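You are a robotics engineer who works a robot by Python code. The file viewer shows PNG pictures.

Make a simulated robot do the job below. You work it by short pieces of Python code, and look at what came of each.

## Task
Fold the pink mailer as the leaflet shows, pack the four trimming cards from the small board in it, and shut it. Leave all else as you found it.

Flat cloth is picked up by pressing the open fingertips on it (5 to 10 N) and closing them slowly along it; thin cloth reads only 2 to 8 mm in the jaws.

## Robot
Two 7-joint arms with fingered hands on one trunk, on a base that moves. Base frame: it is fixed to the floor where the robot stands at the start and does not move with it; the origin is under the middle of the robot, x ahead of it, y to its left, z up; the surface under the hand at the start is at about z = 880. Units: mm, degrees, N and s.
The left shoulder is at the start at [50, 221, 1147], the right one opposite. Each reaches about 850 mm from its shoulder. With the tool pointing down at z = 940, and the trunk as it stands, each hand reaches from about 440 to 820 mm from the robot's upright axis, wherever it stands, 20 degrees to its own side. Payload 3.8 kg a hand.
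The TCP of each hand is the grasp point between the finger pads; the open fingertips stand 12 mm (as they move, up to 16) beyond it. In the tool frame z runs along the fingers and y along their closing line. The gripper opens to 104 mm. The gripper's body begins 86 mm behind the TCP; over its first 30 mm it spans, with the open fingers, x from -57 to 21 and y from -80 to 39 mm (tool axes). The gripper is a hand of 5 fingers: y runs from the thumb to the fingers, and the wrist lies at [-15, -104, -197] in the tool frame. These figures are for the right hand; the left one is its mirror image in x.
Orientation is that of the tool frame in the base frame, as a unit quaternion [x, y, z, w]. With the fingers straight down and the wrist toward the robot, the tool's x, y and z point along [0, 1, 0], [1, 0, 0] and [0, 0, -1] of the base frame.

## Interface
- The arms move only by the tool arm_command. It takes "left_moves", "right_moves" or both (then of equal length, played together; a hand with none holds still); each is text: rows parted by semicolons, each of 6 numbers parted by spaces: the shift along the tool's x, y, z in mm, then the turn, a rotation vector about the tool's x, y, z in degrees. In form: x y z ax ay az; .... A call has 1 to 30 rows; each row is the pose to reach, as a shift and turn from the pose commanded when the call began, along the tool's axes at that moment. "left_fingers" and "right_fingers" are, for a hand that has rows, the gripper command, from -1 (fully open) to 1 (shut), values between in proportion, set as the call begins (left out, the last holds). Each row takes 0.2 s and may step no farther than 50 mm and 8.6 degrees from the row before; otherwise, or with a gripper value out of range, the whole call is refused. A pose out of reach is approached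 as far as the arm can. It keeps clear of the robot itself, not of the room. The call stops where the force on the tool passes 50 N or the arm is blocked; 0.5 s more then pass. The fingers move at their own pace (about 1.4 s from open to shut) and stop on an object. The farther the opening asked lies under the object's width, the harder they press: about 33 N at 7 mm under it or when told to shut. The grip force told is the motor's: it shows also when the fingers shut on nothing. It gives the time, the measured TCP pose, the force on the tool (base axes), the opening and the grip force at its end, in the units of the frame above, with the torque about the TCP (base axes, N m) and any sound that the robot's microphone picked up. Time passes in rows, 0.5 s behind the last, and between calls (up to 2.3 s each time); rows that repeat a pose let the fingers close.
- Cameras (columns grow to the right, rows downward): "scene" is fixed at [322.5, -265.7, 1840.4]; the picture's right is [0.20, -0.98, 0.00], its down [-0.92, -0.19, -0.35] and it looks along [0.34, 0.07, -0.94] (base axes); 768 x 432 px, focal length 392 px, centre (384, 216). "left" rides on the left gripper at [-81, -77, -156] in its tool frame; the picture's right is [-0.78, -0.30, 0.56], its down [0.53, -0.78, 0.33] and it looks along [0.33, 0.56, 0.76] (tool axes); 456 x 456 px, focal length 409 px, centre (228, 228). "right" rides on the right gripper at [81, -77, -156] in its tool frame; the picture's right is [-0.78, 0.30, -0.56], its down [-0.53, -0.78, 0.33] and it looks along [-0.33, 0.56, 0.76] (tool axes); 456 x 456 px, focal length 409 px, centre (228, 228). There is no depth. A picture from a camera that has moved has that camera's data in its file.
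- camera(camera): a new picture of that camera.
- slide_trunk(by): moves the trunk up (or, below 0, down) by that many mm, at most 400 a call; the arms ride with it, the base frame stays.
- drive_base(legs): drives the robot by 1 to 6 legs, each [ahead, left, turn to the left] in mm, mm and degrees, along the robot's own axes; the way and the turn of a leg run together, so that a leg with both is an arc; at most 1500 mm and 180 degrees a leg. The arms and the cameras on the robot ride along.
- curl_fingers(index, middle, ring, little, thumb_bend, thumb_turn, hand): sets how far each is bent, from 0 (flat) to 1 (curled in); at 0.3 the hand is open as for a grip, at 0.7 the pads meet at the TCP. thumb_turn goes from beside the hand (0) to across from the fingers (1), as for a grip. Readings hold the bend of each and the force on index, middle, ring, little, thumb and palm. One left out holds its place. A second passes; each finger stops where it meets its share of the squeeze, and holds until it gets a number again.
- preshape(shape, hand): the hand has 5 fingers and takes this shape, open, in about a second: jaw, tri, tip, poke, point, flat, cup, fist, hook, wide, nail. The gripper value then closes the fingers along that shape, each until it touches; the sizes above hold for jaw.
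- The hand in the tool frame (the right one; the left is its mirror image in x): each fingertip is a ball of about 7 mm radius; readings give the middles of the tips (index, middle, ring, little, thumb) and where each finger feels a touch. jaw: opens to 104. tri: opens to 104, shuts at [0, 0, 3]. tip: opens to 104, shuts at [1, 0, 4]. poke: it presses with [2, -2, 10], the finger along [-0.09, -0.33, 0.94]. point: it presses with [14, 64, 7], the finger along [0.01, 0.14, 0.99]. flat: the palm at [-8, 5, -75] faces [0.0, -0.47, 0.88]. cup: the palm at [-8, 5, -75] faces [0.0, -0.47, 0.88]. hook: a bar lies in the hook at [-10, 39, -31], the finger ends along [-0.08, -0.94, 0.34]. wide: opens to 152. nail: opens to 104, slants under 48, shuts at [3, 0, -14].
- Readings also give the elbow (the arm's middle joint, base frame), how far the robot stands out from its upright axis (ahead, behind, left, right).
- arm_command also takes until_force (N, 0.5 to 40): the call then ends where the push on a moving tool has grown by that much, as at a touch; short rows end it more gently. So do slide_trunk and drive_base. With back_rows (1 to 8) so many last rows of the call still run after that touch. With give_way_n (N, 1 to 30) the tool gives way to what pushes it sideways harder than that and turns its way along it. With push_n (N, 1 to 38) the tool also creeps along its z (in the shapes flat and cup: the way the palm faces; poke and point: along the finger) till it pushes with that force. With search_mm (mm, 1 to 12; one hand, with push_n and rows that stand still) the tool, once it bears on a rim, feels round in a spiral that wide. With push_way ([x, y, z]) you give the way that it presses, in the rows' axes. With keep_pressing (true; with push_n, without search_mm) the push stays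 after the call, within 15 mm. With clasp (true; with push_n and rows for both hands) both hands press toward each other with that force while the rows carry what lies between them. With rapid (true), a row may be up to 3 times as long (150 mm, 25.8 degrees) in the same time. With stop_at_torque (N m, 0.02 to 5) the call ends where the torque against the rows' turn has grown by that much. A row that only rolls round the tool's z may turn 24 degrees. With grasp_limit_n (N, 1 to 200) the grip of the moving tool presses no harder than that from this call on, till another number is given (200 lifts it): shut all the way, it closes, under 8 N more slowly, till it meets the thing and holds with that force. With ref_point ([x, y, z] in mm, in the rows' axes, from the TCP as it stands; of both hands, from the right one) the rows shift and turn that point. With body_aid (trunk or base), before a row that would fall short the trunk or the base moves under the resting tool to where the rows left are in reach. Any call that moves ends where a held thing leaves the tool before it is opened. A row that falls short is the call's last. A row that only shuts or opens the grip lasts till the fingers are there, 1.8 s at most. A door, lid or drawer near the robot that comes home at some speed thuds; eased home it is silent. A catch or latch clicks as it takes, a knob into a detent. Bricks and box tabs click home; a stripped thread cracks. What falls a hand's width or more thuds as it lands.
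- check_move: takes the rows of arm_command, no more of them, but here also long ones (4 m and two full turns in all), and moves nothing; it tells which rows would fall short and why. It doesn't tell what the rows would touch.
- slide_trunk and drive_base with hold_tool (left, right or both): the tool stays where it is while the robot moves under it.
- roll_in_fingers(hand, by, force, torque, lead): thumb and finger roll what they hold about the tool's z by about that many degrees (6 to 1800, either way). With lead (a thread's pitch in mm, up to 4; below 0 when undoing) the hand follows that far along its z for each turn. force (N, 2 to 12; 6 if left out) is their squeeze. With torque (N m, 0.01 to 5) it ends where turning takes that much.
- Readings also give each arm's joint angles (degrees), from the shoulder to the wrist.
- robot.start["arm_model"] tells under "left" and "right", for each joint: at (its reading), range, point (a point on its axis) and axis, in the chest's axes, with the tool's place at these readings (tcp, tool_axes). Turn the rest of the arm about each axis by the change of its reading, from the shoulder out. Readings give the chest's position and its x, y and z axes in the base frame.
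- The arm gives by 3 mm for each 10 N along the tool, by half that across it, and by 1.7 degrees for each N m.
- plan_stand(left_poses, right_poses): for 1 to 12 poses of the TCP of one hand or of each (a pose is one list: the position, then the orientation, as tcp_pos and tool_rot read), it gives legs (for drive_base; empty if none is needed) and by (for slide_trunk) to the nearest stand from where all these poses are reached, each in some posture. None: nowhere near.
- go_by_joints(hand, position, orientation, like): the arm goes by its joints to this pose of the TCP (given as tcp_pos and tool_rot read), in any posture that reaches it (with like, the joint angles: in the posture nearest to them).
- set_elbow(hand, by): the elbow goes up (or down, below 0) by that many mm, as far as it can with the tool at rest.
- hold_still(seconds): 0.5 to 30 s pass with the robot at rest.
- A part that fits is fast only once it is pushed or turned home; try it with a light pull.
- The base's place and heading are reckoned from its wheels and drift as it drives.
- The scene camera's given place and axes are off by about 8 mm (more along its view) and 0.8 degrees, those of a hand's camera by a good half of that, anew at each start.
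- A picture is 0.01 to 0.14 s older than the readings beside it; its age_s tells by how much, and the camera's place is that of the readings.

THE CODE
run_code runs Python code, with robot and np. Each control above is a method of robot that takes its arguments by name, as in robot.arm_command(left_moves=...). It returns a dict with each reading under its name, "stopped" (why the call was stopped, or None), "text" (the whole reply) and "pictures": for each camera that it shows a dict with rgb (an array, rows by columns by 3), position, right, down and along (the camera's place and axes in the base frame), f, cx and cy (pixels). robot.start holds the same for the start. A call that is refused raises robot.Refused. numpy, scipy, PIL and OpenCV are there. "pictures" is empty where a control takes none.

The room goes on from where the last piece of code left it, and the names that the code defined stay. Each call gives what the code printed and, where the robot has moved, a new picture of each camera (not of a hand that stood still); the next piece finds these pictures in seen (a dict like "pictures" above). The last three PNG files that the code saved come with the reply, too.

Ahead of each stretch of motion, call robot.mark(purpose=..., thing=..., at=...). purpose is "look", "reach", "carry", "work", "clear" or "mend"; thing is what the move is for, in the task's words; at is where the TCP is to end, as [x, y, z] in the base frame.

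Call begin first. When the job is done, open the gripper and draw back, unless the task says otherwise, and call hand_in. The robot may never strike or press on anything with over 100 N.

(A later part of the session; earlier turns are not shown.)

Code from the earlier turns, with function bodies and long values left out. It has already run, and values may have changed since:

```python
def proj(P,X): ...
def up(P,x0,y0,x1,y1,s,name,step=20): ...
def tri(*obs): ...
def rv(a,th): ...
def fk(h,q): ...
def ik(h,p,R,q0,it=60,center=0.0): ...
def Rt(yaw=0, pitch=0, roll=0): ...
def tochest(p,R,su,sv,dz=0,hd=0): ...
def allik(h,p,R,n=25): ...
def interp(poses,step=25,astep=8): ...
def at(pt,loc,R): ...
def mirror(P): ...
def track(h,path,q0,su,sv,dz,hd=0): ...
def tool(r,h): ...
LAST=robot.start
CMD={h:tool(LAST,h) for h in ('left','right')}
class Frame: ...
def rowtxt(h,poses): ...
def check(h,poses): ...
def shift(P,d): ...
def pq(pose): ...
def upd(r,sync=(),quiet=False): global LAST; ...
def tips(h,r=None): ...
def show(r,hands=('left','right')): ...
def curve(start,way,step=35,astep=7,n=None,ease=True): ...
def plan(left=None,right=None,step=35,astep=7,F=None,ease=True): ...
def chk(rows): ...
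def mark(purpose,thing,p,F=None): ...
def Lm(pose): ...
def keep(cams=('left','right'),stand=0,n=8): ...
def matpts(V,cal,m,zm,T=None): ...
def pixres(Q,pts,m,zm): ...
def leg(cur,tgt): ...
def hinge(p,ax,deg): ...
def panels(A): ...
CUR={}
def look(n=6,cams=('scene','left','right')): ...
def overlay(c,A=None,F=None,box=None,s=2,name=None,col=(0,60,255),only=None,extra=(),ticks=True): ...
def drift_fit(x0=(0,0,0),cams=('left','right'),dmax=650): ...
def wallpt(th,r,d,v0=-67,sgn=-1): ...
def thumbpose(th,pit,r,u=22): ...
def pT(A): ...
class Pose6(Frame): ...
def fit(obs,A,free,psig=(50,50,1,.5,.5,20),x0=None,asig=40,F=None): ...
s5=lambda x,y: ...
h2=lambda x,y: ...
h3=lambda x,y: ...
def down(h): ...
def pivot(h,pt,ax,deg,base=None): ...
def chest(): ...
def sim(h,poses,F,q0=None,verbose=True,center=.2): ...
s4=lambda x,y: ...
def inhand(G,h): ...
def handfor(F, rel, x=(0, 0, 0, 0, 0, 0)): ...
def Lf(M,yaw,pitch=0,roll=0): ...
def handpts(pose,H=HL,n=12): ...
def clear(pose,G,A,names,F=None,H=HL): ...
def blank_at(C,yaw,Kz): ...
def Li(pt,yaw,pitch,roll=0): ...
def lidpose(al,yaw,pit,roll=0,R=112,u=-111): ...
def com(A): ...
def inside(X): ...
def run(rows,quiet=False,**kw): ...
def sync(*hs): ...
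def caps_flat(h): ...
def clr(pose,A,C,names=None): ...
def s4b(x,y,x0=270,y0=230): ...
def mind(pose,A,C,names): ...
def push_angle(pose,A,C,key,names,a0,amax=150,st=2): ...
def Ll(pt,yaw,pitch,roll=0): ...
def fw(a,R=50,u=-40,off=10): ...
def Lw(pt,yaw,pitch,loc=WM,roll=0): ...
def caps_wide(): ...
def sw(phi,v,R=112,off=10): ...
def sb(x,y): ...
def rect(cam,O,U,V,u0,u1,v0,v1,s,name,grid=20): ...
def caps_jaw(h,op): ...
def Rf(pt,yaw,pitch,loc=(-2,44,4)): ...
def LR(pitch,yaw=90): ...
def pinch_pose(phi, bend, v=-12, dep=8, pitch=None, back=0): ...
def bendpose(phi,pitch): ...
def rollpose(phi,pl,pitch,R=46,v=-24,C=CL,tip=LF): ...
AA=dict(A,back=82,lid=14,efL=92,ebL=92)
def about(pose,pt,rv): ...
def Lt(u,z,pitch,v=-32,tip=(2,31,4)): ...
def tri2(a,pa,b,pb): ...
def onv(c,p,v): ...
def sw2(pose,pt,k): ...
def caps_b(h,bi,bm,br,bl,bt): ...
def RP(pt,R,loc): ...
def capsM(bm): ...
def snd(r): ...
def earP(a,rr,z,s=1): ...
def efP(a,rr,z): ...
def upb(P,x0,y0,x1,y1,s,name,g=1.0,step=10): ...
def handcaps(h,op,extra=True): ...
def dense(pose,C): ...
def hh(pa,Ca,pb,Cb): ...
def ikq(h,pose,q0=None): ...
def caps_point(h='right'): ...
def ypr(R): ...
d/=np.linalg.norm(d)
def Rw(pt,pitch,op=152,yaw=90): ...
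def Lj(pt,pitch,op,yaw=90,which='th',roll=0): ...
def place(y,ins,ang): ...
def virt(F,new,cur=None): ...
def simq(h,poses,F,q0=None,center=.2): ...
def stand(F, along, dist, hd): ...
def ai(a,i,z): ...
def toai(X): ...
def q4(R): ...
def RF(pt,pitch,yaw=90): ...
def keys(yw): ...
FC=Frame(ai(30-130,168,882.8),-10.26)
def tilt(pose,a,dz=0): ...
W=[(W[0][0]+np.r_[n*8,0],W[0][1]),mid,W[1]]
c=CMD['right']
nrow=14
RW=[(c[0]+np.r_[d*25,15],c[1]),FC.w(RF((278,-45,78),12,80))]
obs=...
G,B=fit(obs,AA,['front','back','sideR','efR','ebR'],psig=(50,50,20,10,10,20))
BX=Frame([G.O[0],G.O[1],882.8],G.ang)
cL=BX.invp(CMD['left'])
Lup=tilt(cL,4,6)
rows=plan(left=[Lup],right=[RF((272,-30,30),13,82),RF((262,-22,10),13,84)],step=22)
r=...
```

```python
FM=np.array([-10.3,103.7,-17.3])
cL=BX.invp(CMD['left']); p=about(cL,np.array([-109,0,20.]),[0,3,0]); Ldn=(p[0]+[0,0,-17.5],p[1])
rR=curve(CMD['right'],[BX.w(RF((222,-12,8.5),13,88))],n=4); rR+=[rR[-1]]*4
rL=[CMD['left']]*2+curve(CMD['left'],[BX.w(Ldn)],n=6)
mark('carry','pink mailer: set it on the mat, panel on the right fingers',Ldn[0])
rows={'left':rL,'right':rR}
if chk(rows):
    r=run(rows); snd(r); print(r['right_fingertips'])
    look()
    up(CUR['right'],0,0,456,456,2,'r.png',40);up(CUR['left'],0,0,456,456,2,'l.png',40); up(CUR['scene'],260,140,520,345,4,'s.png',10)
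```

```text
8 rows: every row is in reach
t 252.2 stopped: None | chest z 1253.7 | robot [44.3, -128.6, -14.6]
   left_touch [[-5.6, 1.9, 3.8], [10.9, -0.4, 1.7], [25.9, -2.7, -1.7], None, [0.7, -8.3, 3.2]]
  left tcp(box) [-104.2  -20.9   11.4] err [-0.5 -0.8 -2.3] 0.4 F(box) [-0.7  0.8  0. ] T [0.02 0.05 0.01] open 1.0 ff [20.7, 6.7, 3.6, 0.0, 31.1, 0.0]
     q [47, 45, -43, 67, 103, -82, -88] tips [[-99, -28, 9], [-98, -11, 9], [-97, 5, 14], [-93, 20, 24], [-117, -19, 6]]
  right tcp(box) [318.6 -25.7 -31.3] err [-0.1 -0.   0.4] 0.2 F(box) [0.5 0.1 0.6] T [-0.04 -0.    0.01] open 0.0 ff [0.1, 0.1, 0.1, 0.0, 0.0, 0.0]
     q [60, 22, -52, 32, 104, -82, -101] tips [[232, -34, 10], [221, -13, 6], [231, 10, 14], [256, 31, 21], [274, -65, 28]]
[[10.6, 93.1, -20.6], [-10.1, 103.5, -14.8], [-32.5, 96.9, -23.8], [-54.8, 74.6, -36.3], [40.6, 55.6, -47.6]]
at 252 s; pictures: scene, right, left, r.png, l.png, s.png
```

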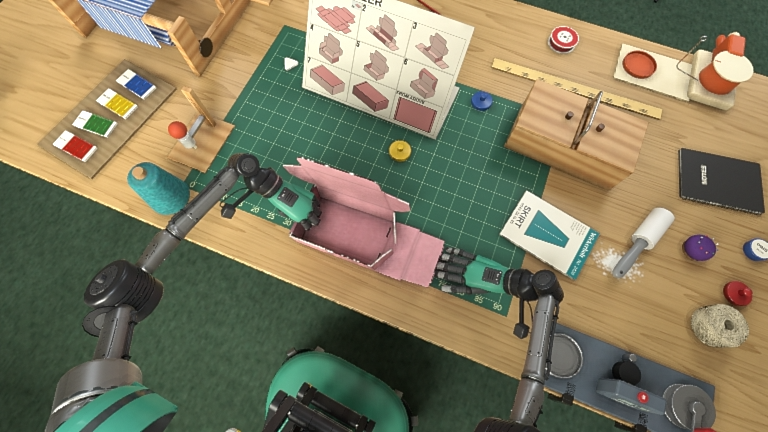

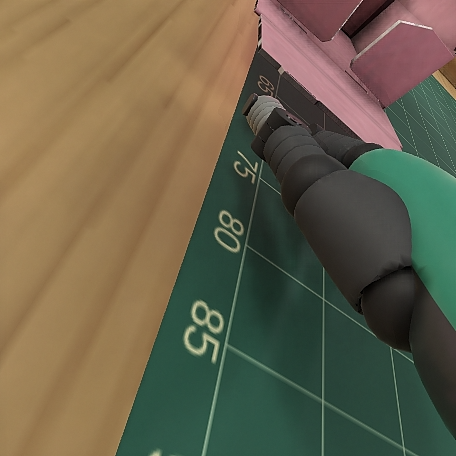

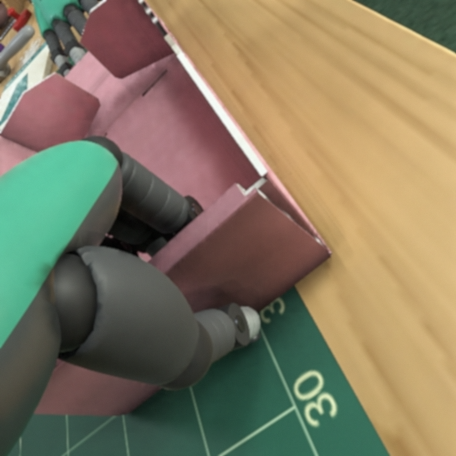

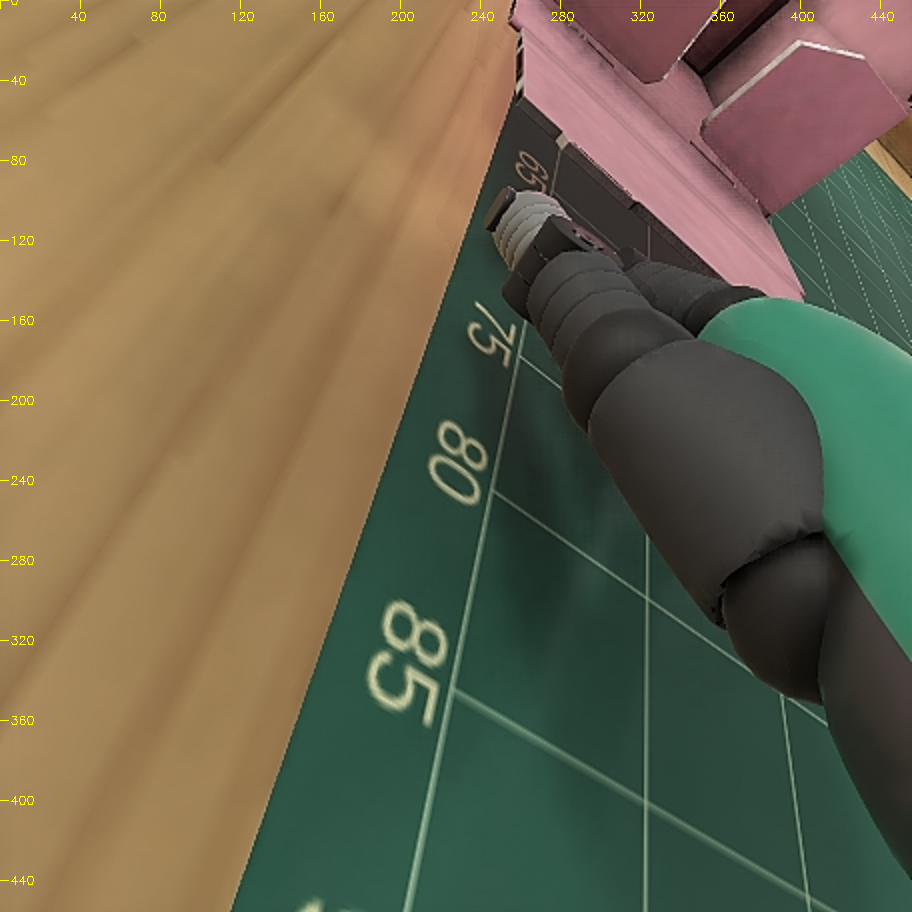

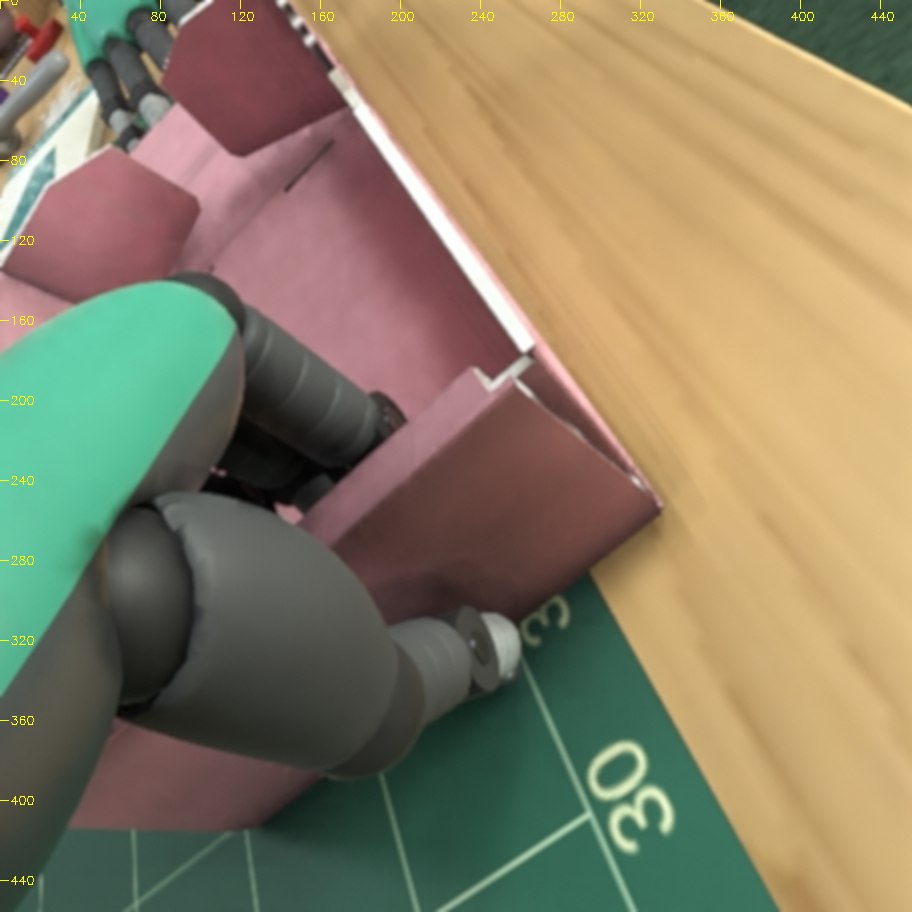

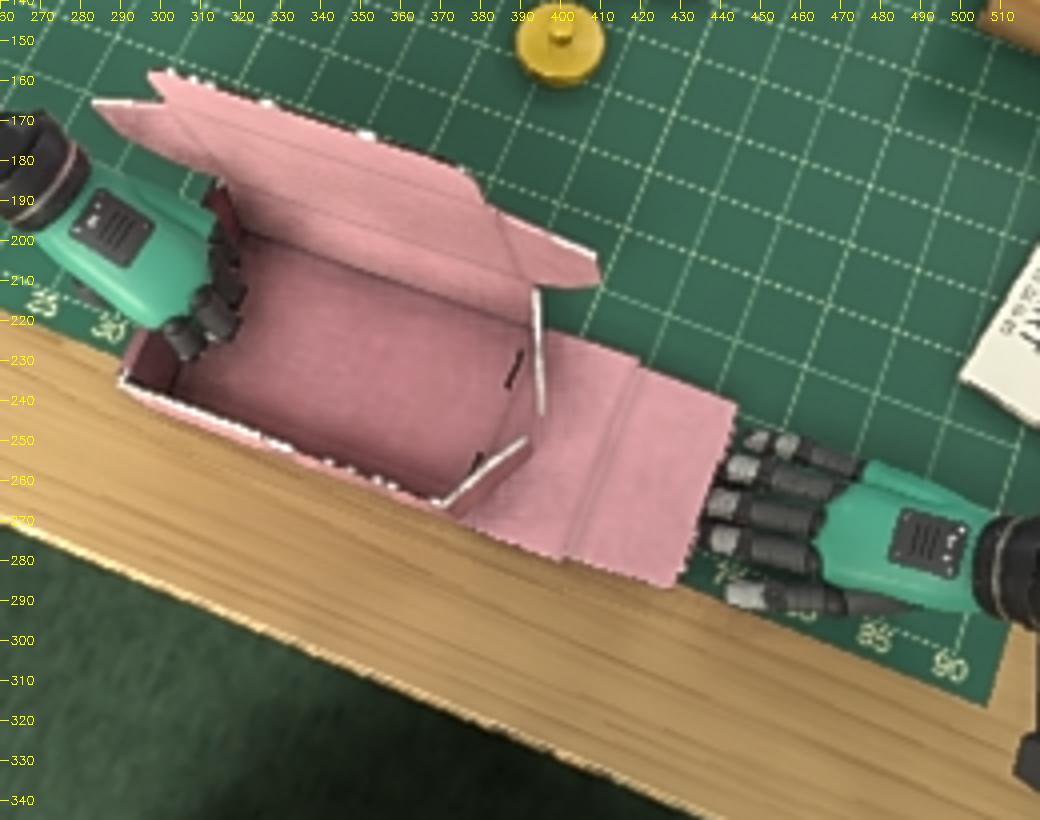

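```python
obs=[('left',(263,176),'front',(-105.5,-130,1.2)),('left',(330,255),'sideL',(-108,-68.5,-1.2)),('left',(257,189),'sideL',(-172,-68.5,-1.2)),('left',(125,414),'sideL',(-108,68.5,-1.2)),('left',(165,37),'front',(-10,-130,1.2)),('left',(144,95),'floor',(102,-22)),('left',(166,70),'floor',(102,-49)),
('right',(400,22),'ebR',(168,112)),('right',(262,47),'innR',(240,-62)),('right',(402,147),'innR',(240,62)),('right',(281,70),'innR',(243.5,-45)),('right',(318,103),'innR',(240,-23)),
('scene',(444,241.5),'innR',(240,62)),('scene',(427.7,287),'innR',(240,-62)),('scene',(290,235.5),'front',(-105.5,-130)),('scene',(370.5,266.5),'front',(105.5,-130)),('scene',(394,212),'back',(105.5,128)),('scene',(391.3,249.5),'efR',(168,-112))]
G,B=fit(obs,AA,['front','back','sideR','efR','ebR'],psig=(50,50,20,10,10,20)); print(G.O,G.ang,[BX.inv(G.p(np.array(p,float))).round(1) for p in ((-108,-67,0),(-108,67,0),(108,0,0),(240,-62,0),(240,62,0))])
overlay('scene',B,G,(270,150,470,310),5,'s.png')
```

```text
pose [-0.2 -4.8 12.7 -0.8 -5.5 -2.4] {'front': '83.1±0.6', 'back': '88.9±1.0', 'sideR': '-0.9±0.5', 'efR': '61.8±1.7', 'ebR': '58.9±1.4'} res [ 0.6 -1.7  3.5 -1.7 -1.8  0.6 -0.7  2.5  9.2 11.  -1.1 -0.5  0.3 -0.9 -0.6  0.5 -6.6 -2.9 14.4 41.9 -0.2  0.9 -3.9 -3.5  2.9 -2.6  1.9  0.9 -2.6
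 -1.   0.8 -2.8 -0.9 -2.4  2.7 -2.1]
[ 597.85 -112.3   895.5 ] -9.323563269336342 [array([-110.4,  -67.3,    3.1]), array([-104.7,   66.6,    1.4]), array([107.2,  -9.3,  23.2]), array([235.8, -76.7,  36.7]), array([241.1,  47.2,  35.2])]
at 252 s; pictures: s.png
```

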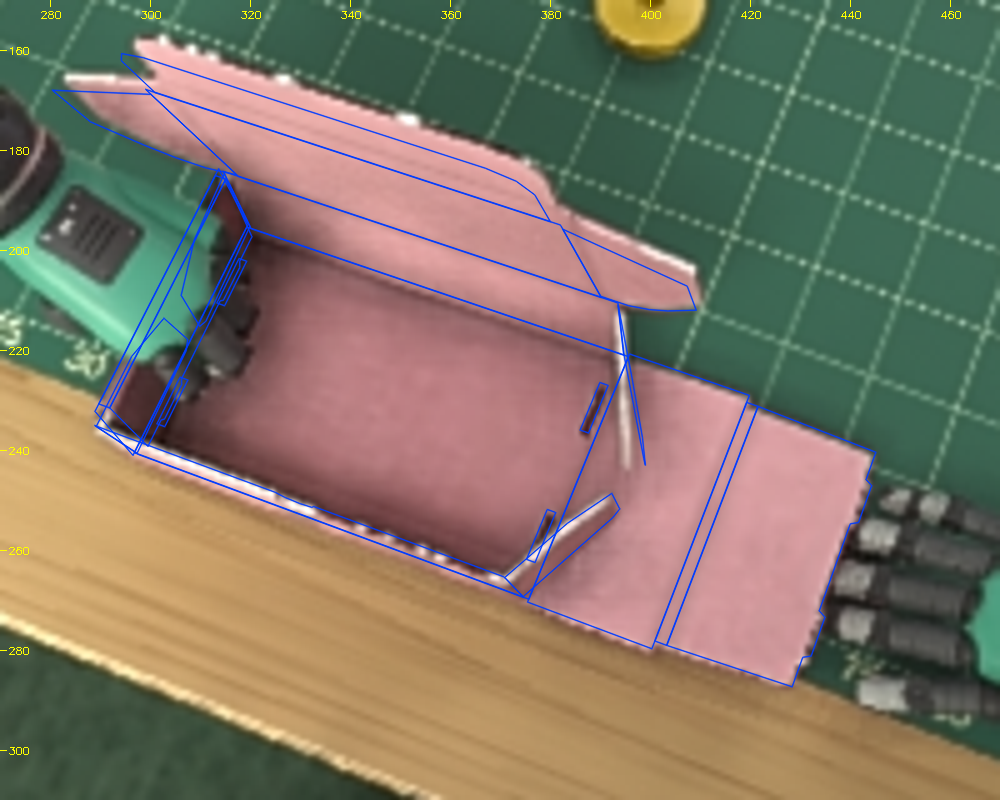

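```python
BX=Frame([598.3,-112.3,882.8],-9.3); AA.update(front=84,back=85,efR=63,ebR=66,sideR=3)
cL=BX.invp(CMD['left']); print(cL[0],ypr(cL[1]))
p0=about(cL,np.array([-108,0,10.]),[0,2.5,0]); p0=(p0[0]+[0,0,-1],p0[1])
hov=Lj((150,0,88),19,108,84,'m')
way=[(np.array([-104,-22,50.]),LR(5,92)),(np.array([-90,-22,88.]),LR(7,90)),(np.array([-20,-20,94.]),LR(10,88)),hov]
rL=curve(CMD['left'],[BX.w(p0)],n=3,ease=False); rL+=curve(rL[-1],[BX.w(w) for w in way],32)
C108=handcaps('left',104)
for p in rL[3:]:
    q=BX.invp(p); d_,o=mind(q,AA,{k:v for k,v in C108.items() if k!='cam'},['front','back','lid','wingL','wingR','ebR','efR','topL','tuck']); print(q[0].round(),d_,end=' | ')
mark('reach','pink mailer: right ears',hov[0])
rows={'left':rL}
if chk(rows):
    r=run(rows,left_fingers=1-2*108/152); snd(r); print(r['left_fingertips'])
    look()
    overlay('left',AA,BX,(0,0,456,456),2,'l.png'); up(CUR['right'],0,0,456,456,2,'r.png',40); overlay('scene',AA,BX,(270,150,470,310),5,'s.png')
```

```text
[-102.66  -20.15   13.7 ] (-97, 8)
[-104.  -21.   27.] 18.0 | [-103.  -22.   57.] 23.0 | [-94. -22.  84.] 24.0 | [-67. -21.  92.] 14.0 | [-37. -21.  94.] 9.0 | [ -8. -20.  94.] 20.0 | [ 21. -19.  91.] 20.0 | [ 50. -18.  85.] 21.0 | [ 79. -17.  77.] 22.0 | [ 92. -17.  72.] 22.0 | 13 rows: every row is in reach
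t 255.3 stopped: None | chest z 1253.1 | robot [44.3, -128.6, -14.6]
  left tcp(box) [ 92.1 -18.4  68. ] err [-0.4 -1.3 -3.9] 0.7 F(box) [0.  0.5 0.2] T [-0.    0.02  0.01] open 105.7 ff [0.0, 0.1, 0.0, 0.1, 0.0, 0.0]
     q [46, 35, -44, 83, 96, -62, -57] tips [[149, -19, 83], [150, -1, 84], [148, 14, 89], [136, 28, 105], [35, -24, 48]]
  right tcp(box) [319.7  -7.7 -31.3] err [0.1 0.  0.4] 0.2 F(box) [ 0.4 -0.  -1.1] T [ 0.01  0.   -0.03] open 0.0 ff [0.0, 0.1, 0.3, 0.1, 0.0, 0.1]
     q [60, 22, -52, 33, 104, -82, -101] tips [[233, -19, 10], [222, 1, 6], [229, 24, 14], [255, 46, 21], [277, -49, 28]]
[[-6.2, 58.8, 3.4], [11.4, 61.0, 3.3], [26.8, 62.7, -1.0], [41.7, 57.7, -20.1], [-0.1, -60.6, 0.7]]
at 255 s; pictures: scene, left, l.png, r.png, s.png
```

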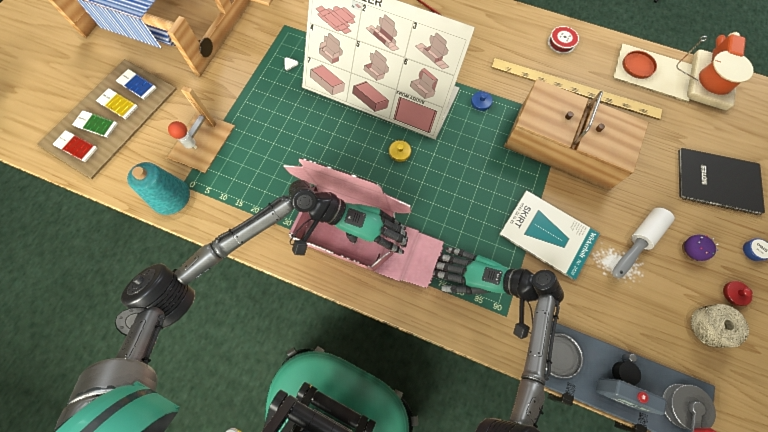

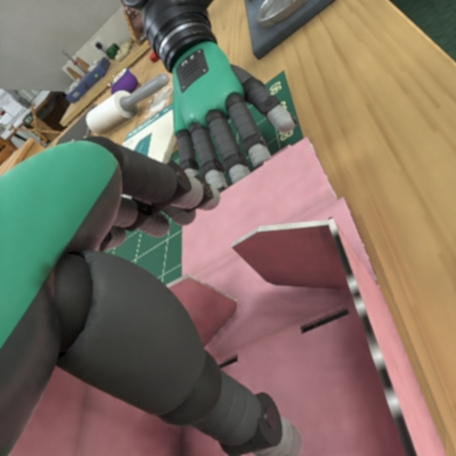

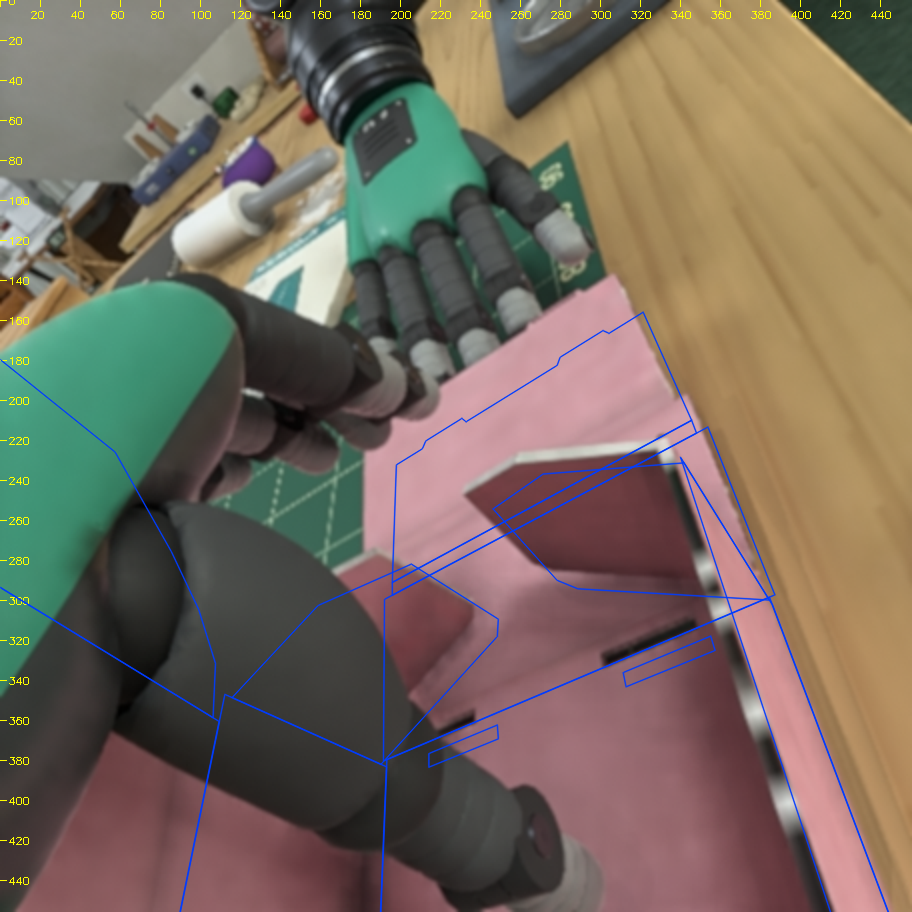

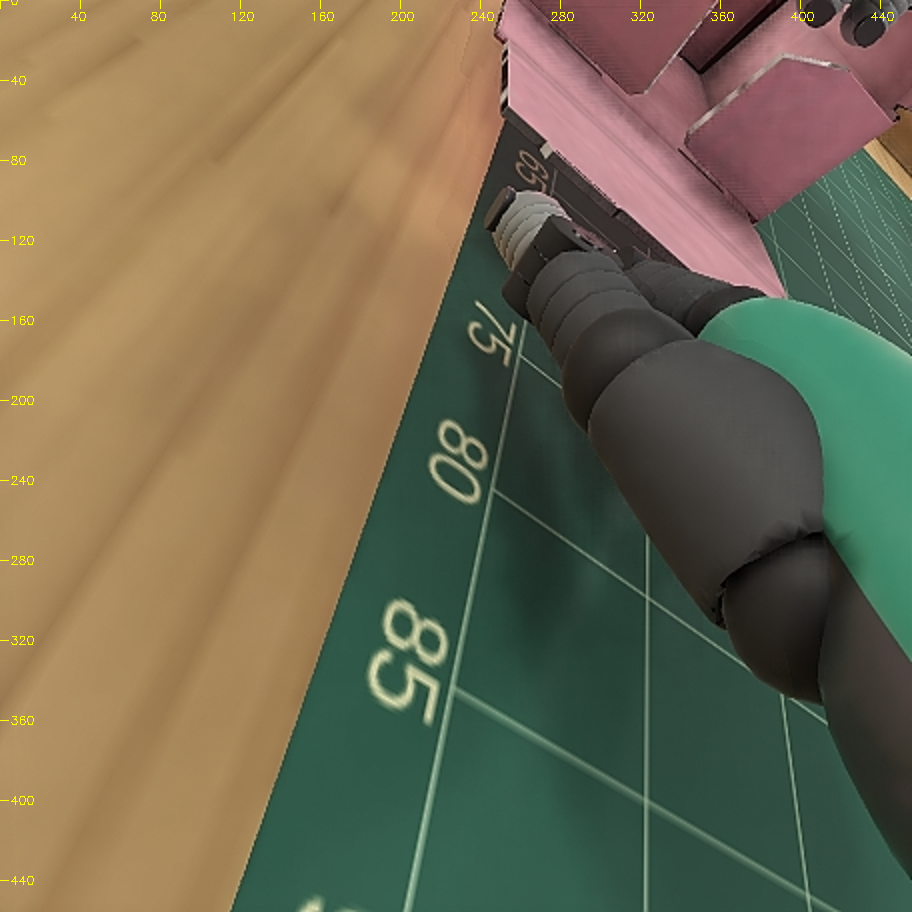

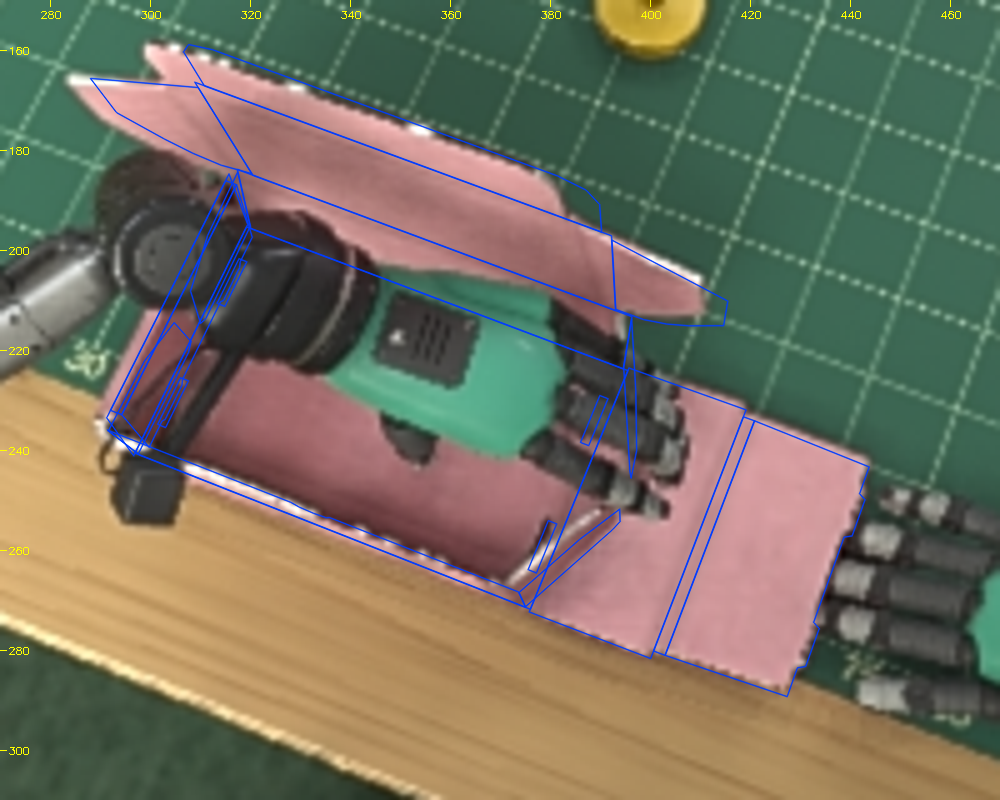

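```python
obs=[('left',(232,246),'efR',(168,-112)),('left',(259,229),'efR',(143,-126.5)),('left',(332,221),'front',(105.5,-130)),('left',(302,329),'floor',(102,-22,1.2)),('left',(347,311.5),'floor',(102,-49,1.2)),('left',(236,357),'floor',(102,22,1.2)),('left',(188,275),'ebR',(168,112)),('left',(237,302),'ebR',(168,74)),('left',(309,138),'innR',(240,-62)),('left',(344,198),'sideR',(172,-68.5)),('left',(183,240),'innR',(178,64.5),(240,62)),
('right',(392,28),'ebR',(168,112)),('right',(254,55),'innR',(240,-62)),('right',(378,111),'ebR',(105.5,69.5)),('scene',(290,235.5),'front',(-105.5,-130)),('scene',(283,166),'wingL',(-151.5,236)),('scene',(410,205.5),'wingR',(151.5,236))]
G,B=fit(obs,AA,['front','back','sideR','efR','ebR','lid'],psig=(50,50,20,10,10,20)); print(G.O,G.ang,[BX.inv(G.p(np.array(p,float))).round(1) for p in ((-108,-67,0),(-108,67,0),(108,0,0),(240,-62,0),(240,62,0))])
T=pT(B); print([BX.inv(G.p((T[k]@np.array([*p,0,1.]))[:3])).round(1) for k,p in (('efR',(168,-112)),('ebR',(168,112)),('innR',(240,0)))])
overlay('left',B,G,(0,0,456,456),2,'l.png'); print(proj(CUR['left'],tips('right')))
```

```text
pose [-0.5 -0.9  4.2  0.5 -4.3  0.2] {'front': '84.4±0.6', 'back': '83.9±0.6', 'sideR': '2.6±0.5', 'efR': '62.7±0.7', 'ebR': '66.1±0.9', 'lid': '13.2±1.0'} res [ 0.4  0.  -0.5  0.  -0.7 -0.2 -0.7  1.1 -0.4 -0.4  0.2  0.8 -0.3  0.4 -1.8 -1.3 -0.9  0.  -0.9  0.6  1.5 -2.7 -0.9 -7.6 -0.8 -1.8  0.1 -0.3  2.1
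  0.9 -0.2 -0.1  0.5]
[ 597.52 -111.7   887.  ] -9.108101302607034 [array([-107.9,  -68.2,   -4.5]), array([-108.4,   65.8,   -3.4]), array([107.2,  -0.6,  12.4]), array([239. , -62.2,  21.9]), array([238.6,  61.8,  22.9])]
[array([129.6, -17. ,  64.3]), array([126.1,  14. ,  64.9]), array([238.3,  -0.3,  28.2])]
[[273.97 188.25]
 [255.89 212.53]
 [227.34 214.89]
 [201.61 203.66]
 [285.71 122.91]]
at 255 s; pictures: l.png
```

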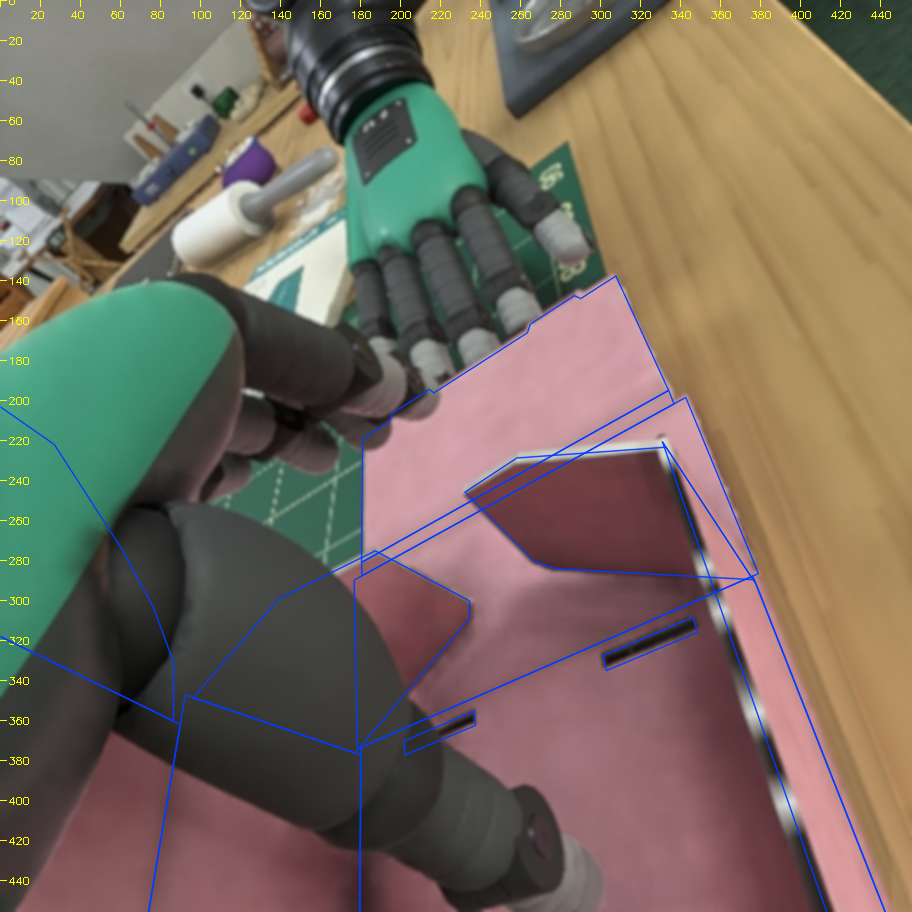

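```python
BX=Frame([597.7,-111.7,882.8],-9.1); AA.update(back=84,lid=13)
Rh=LR(19,88); thL=np.array([0,-60.6,0.7])
tg=RP((35,-14.5,2.5),Rh,thL); print([ (tg[0]+Rh@np.array(t)).round() for t in LAST['left_fingertips']])
rows=plan(left=[(tg[0]+[0,0,22],Rh),tg],step=9); rows['left']+=[rows['left'][-1]]
mark('work','pink mailer: hold the floor down and the right ears in',tg[0])
r=run(rows); snd(r)
r=upd(robot.curl_fingers(index=0.61,middle=0.6,ring=0.61,little=0.45,hand='left')); snd(r); print(r['left_bend'],r['left_fingertips'])
look()
up(CUR['left'],0,0,456,456,2,'l.png',40); up(CUR['right'],0,0,456,456,2,'r.png',40); overlay('scene',AA,BX,(270,150,470,310),5,'s.png')
```

```text
[array([149., -17.,  39.]), array([150.,   1.,  40.]), array([150.,  16.,  44.]), array([139.,  31.,  61.]), array([ 35., -15.,   2.])]
t 257.5 stopped: None | chest z 1253.7 | robot [44.3, -128.6, -14.6]
   left_touch [None, None, None, None, [-4.1, -69.5, 6.0]]
   right_touch [None, None, [-33.4, 95.9, -38.3], None, None]
  left tcp(box) [ 91.  -13.5  27.1] err [-1.1 -1.   4.2] 1.6 F(box) [-0.6 -0.4 13.5] T [-0.1   0.89  0.06] open 110.3 ff [0.2, 0.1, 0.0, 0.1, 13.7, 0.0]
     q [46, 31, -46, 74, 97, -64, -67] tips [[148, -18, 41], [150, 0, 42], [150, 15, 47], [139, 30, 64], [32, -15, 9]]
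  right tcp(box) [320.7  -8.8 -30.5] err [ 0.7 -0.6  1.2] 0.2 F(box) [ 0.2  0.8 -0.1] T [-0.01 -0.   -0.05] open 0.0 ff [0.0, 0.0, 0.9, 0.0, 0.0, 0.0]
     q [60, 22, -52, 33, 104, -82, -101] tips [[234, -20, 10], [223, 1, 7], [231, 24, 16], [256, 46, 22], [278, -50, 28]]
t 258.8 stopped: None | chest z 1253.7 | robot [44.3, -128.6, -14.6]
   left_mean force [-0.21, -0.09, 13.71]
   left_touch [None, None, [28.1, 7.7, -3.1], None, [-4.1, -69.6, 6.7]]
   right_mean force [-0.09, -0.38, -0.43]
   right_touch [None, None, [-32.0, 93.8, -37.1], None, None]
  left tcp(box) [ 91.  -13.4  27.2] err [-1.1 -0.9  4.3] 1.7 F(box) [ 0.7  0.  13.6] T [-0.11  0.93  0.01] open 73.9 ff [0.2, 0.1, 0.4, 0.0, 13.8, 0.0]
     q [46, 31, -46, 74, 97, -64, -67] tips [[119, -16, 30], [111, -2, 30], [103, 14, 32], [125, 30, 51], [32, -16, 8]]
  right tcp(box) [320.9  -8.8 -30.3] err [ 0.9 -0.6  1.4] 0.2 F(box) [ 0.5 -0.8 -1.3] T [ 0.   -0.01 -0.02] open 96.1 ff [0.1, 0.0, 0.8, 0.0, 0.0, 0.0]
     q [60, 22, -52, 33, 104, -82, -101] tips [[233, -21, 15], [223, 1, 7], [232, 23, 16], [256, 46, 22], [278, -50, 29]]
[0.53, 0.6, 0.66, 0.45, 0.38, 0.98] [[-3.9, 27.4, 5.6], [10.9, 20.2, 3.5], [27.0, 13.6, -0.5], [42.1, 40.5, -11.8], [-0.3, -62.2, 0.7]]
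at 259 s; pictures: scene, right, left, l.png, r.png, s.png
```

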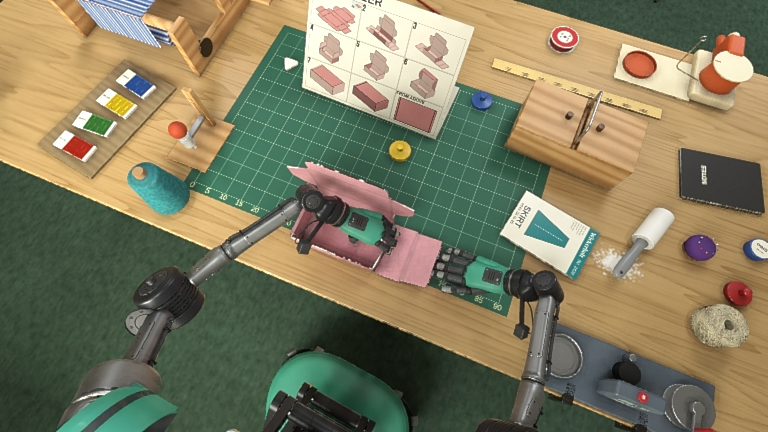

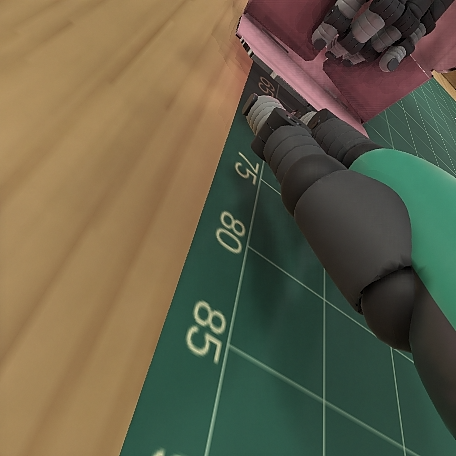

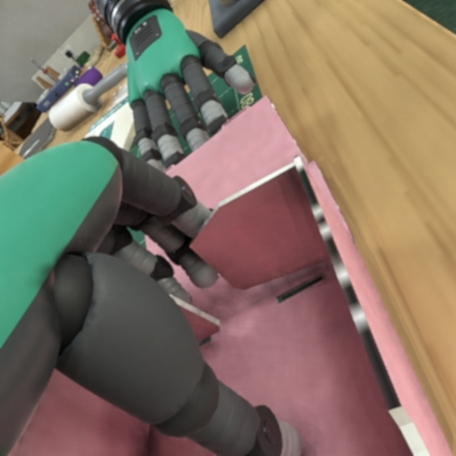

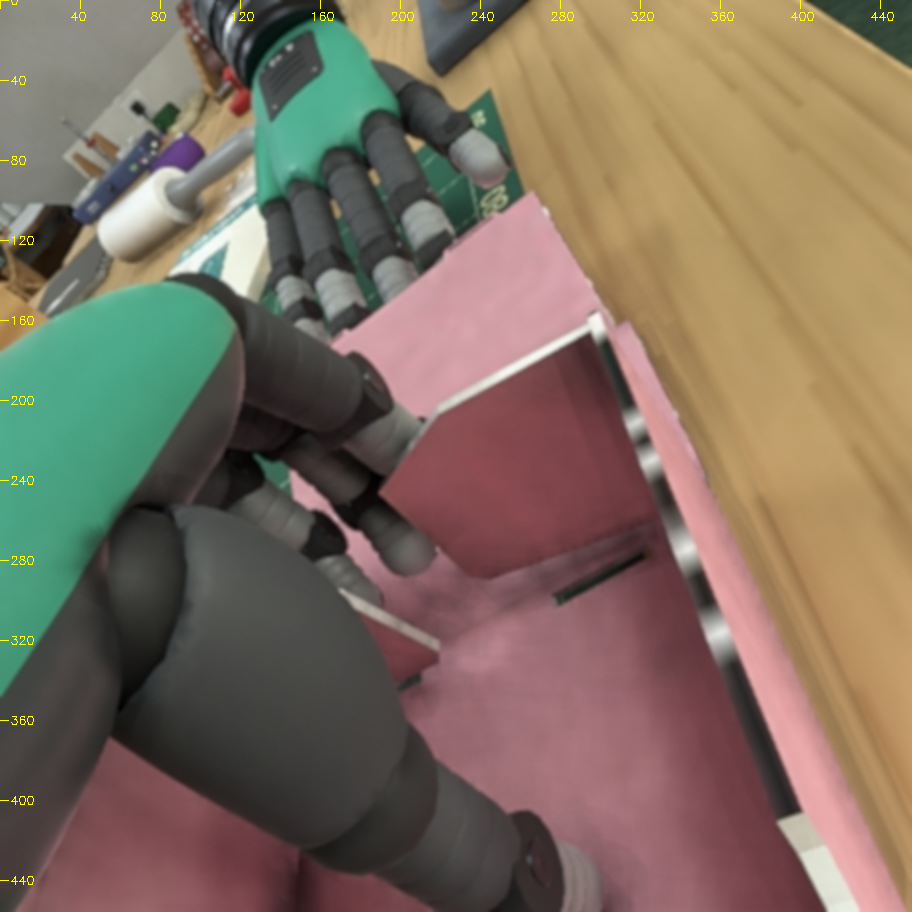

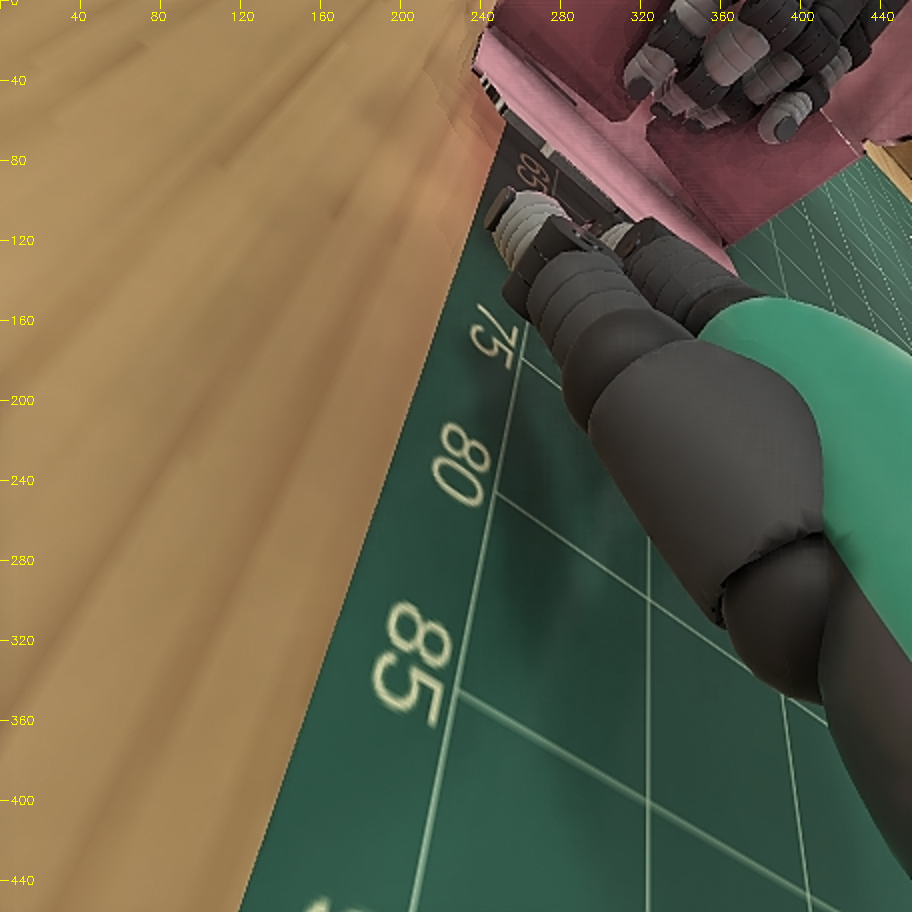

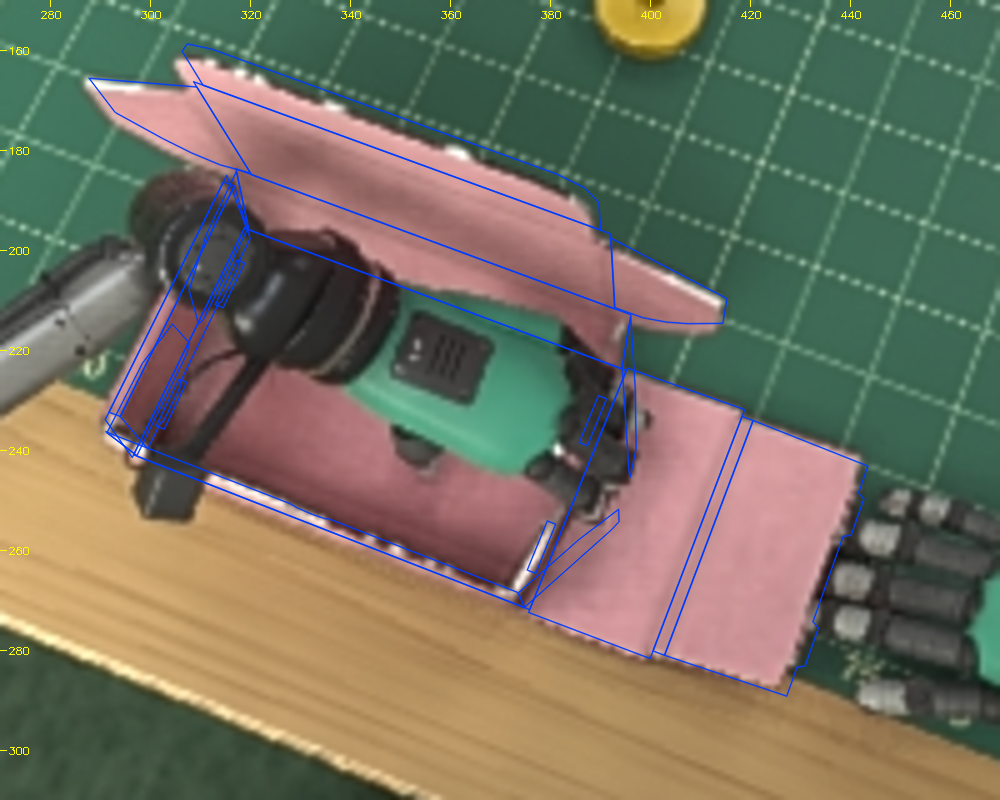

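```python
def swR(psi,R=108,off=9,v=0): 
    a=np.radians(psi); return (107+R*np.cos(a)+off*np.sin(a),v,-3+R*np.sin(a)-off*np.cos(a))
way=[RF((219,0,17),13,89)]+[RF(swR(a,R),p,90) for a,R,p in ((26,110,14),(40,108,15),(55,108,16))]
rows=plan(right=way,step=11)
mark('work','pink mailer: raise the right side wall',way[-1][0])
if chk(rows):
    r=run(rows); snd(r)
    look(3); up(CUR['left'],0,0,456,456,2,'l0.png',40)
    if r['stopped'] is None and max(r['right_finger forces'])<3:
        r=upd(robot.preshape(shape='wide',hand='right')); snd(r); print(r['right_fingertips'])
    look()
    up(CUR['left'],0,0,456,456,2,'l.png',40); up(CUR['scene'],270,150,490,320,4,'s.png',10)
```

```text
9 rows: every row is in reach
t 261.2 stopped: stopped in row 9 (left hand): the held thing left the tool; the commanded pose is now the measured one | chest z 1253.8 | robot [44.4, -128.6, -14.6]
   left_touch [None, None, None, None, [-3.7, -69.5, 5.8]]
   right_touch [None, [-10.9, 112.2, -24.3], None, None, None]
  left tcp(box) [ 90.6 -12.3  26.4] err [-1.4  0.2  3.5] 2.3 F(box) [-1.  -0.2  2.4] T [-0.03  0.15  0.  ] open 65.6 ff [0.1, 0.1, 0.0, 0.0, 1.9, 0.1]
     q [46, 31, -46, 74, 97, -64, -66] tips [[110, -17, 28], [111, -1, 29], [109, 15, 31], [124, 31, 49], [32, -15, 9]]
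  right tcp(box) [275.6  -9.2  32.6] err [0. 0. 0.] 0.0 F(box) [ 1.   0.2 -0.1] T [-0.06 -0.07  0.01] open 96.1 ff [0.0, 1.0, 0.0, 0.0, 0.0, 0.0]
     q [58, 28, -52, 53, 107, -79, -86] tips [[189, -20, 82], [180, 2, 83], [189, 24, 83], [214, 46, 88], [235, -50, 93]]
at 262 s; pictures: scene, right, left, l0.png, l.png, s.png
```

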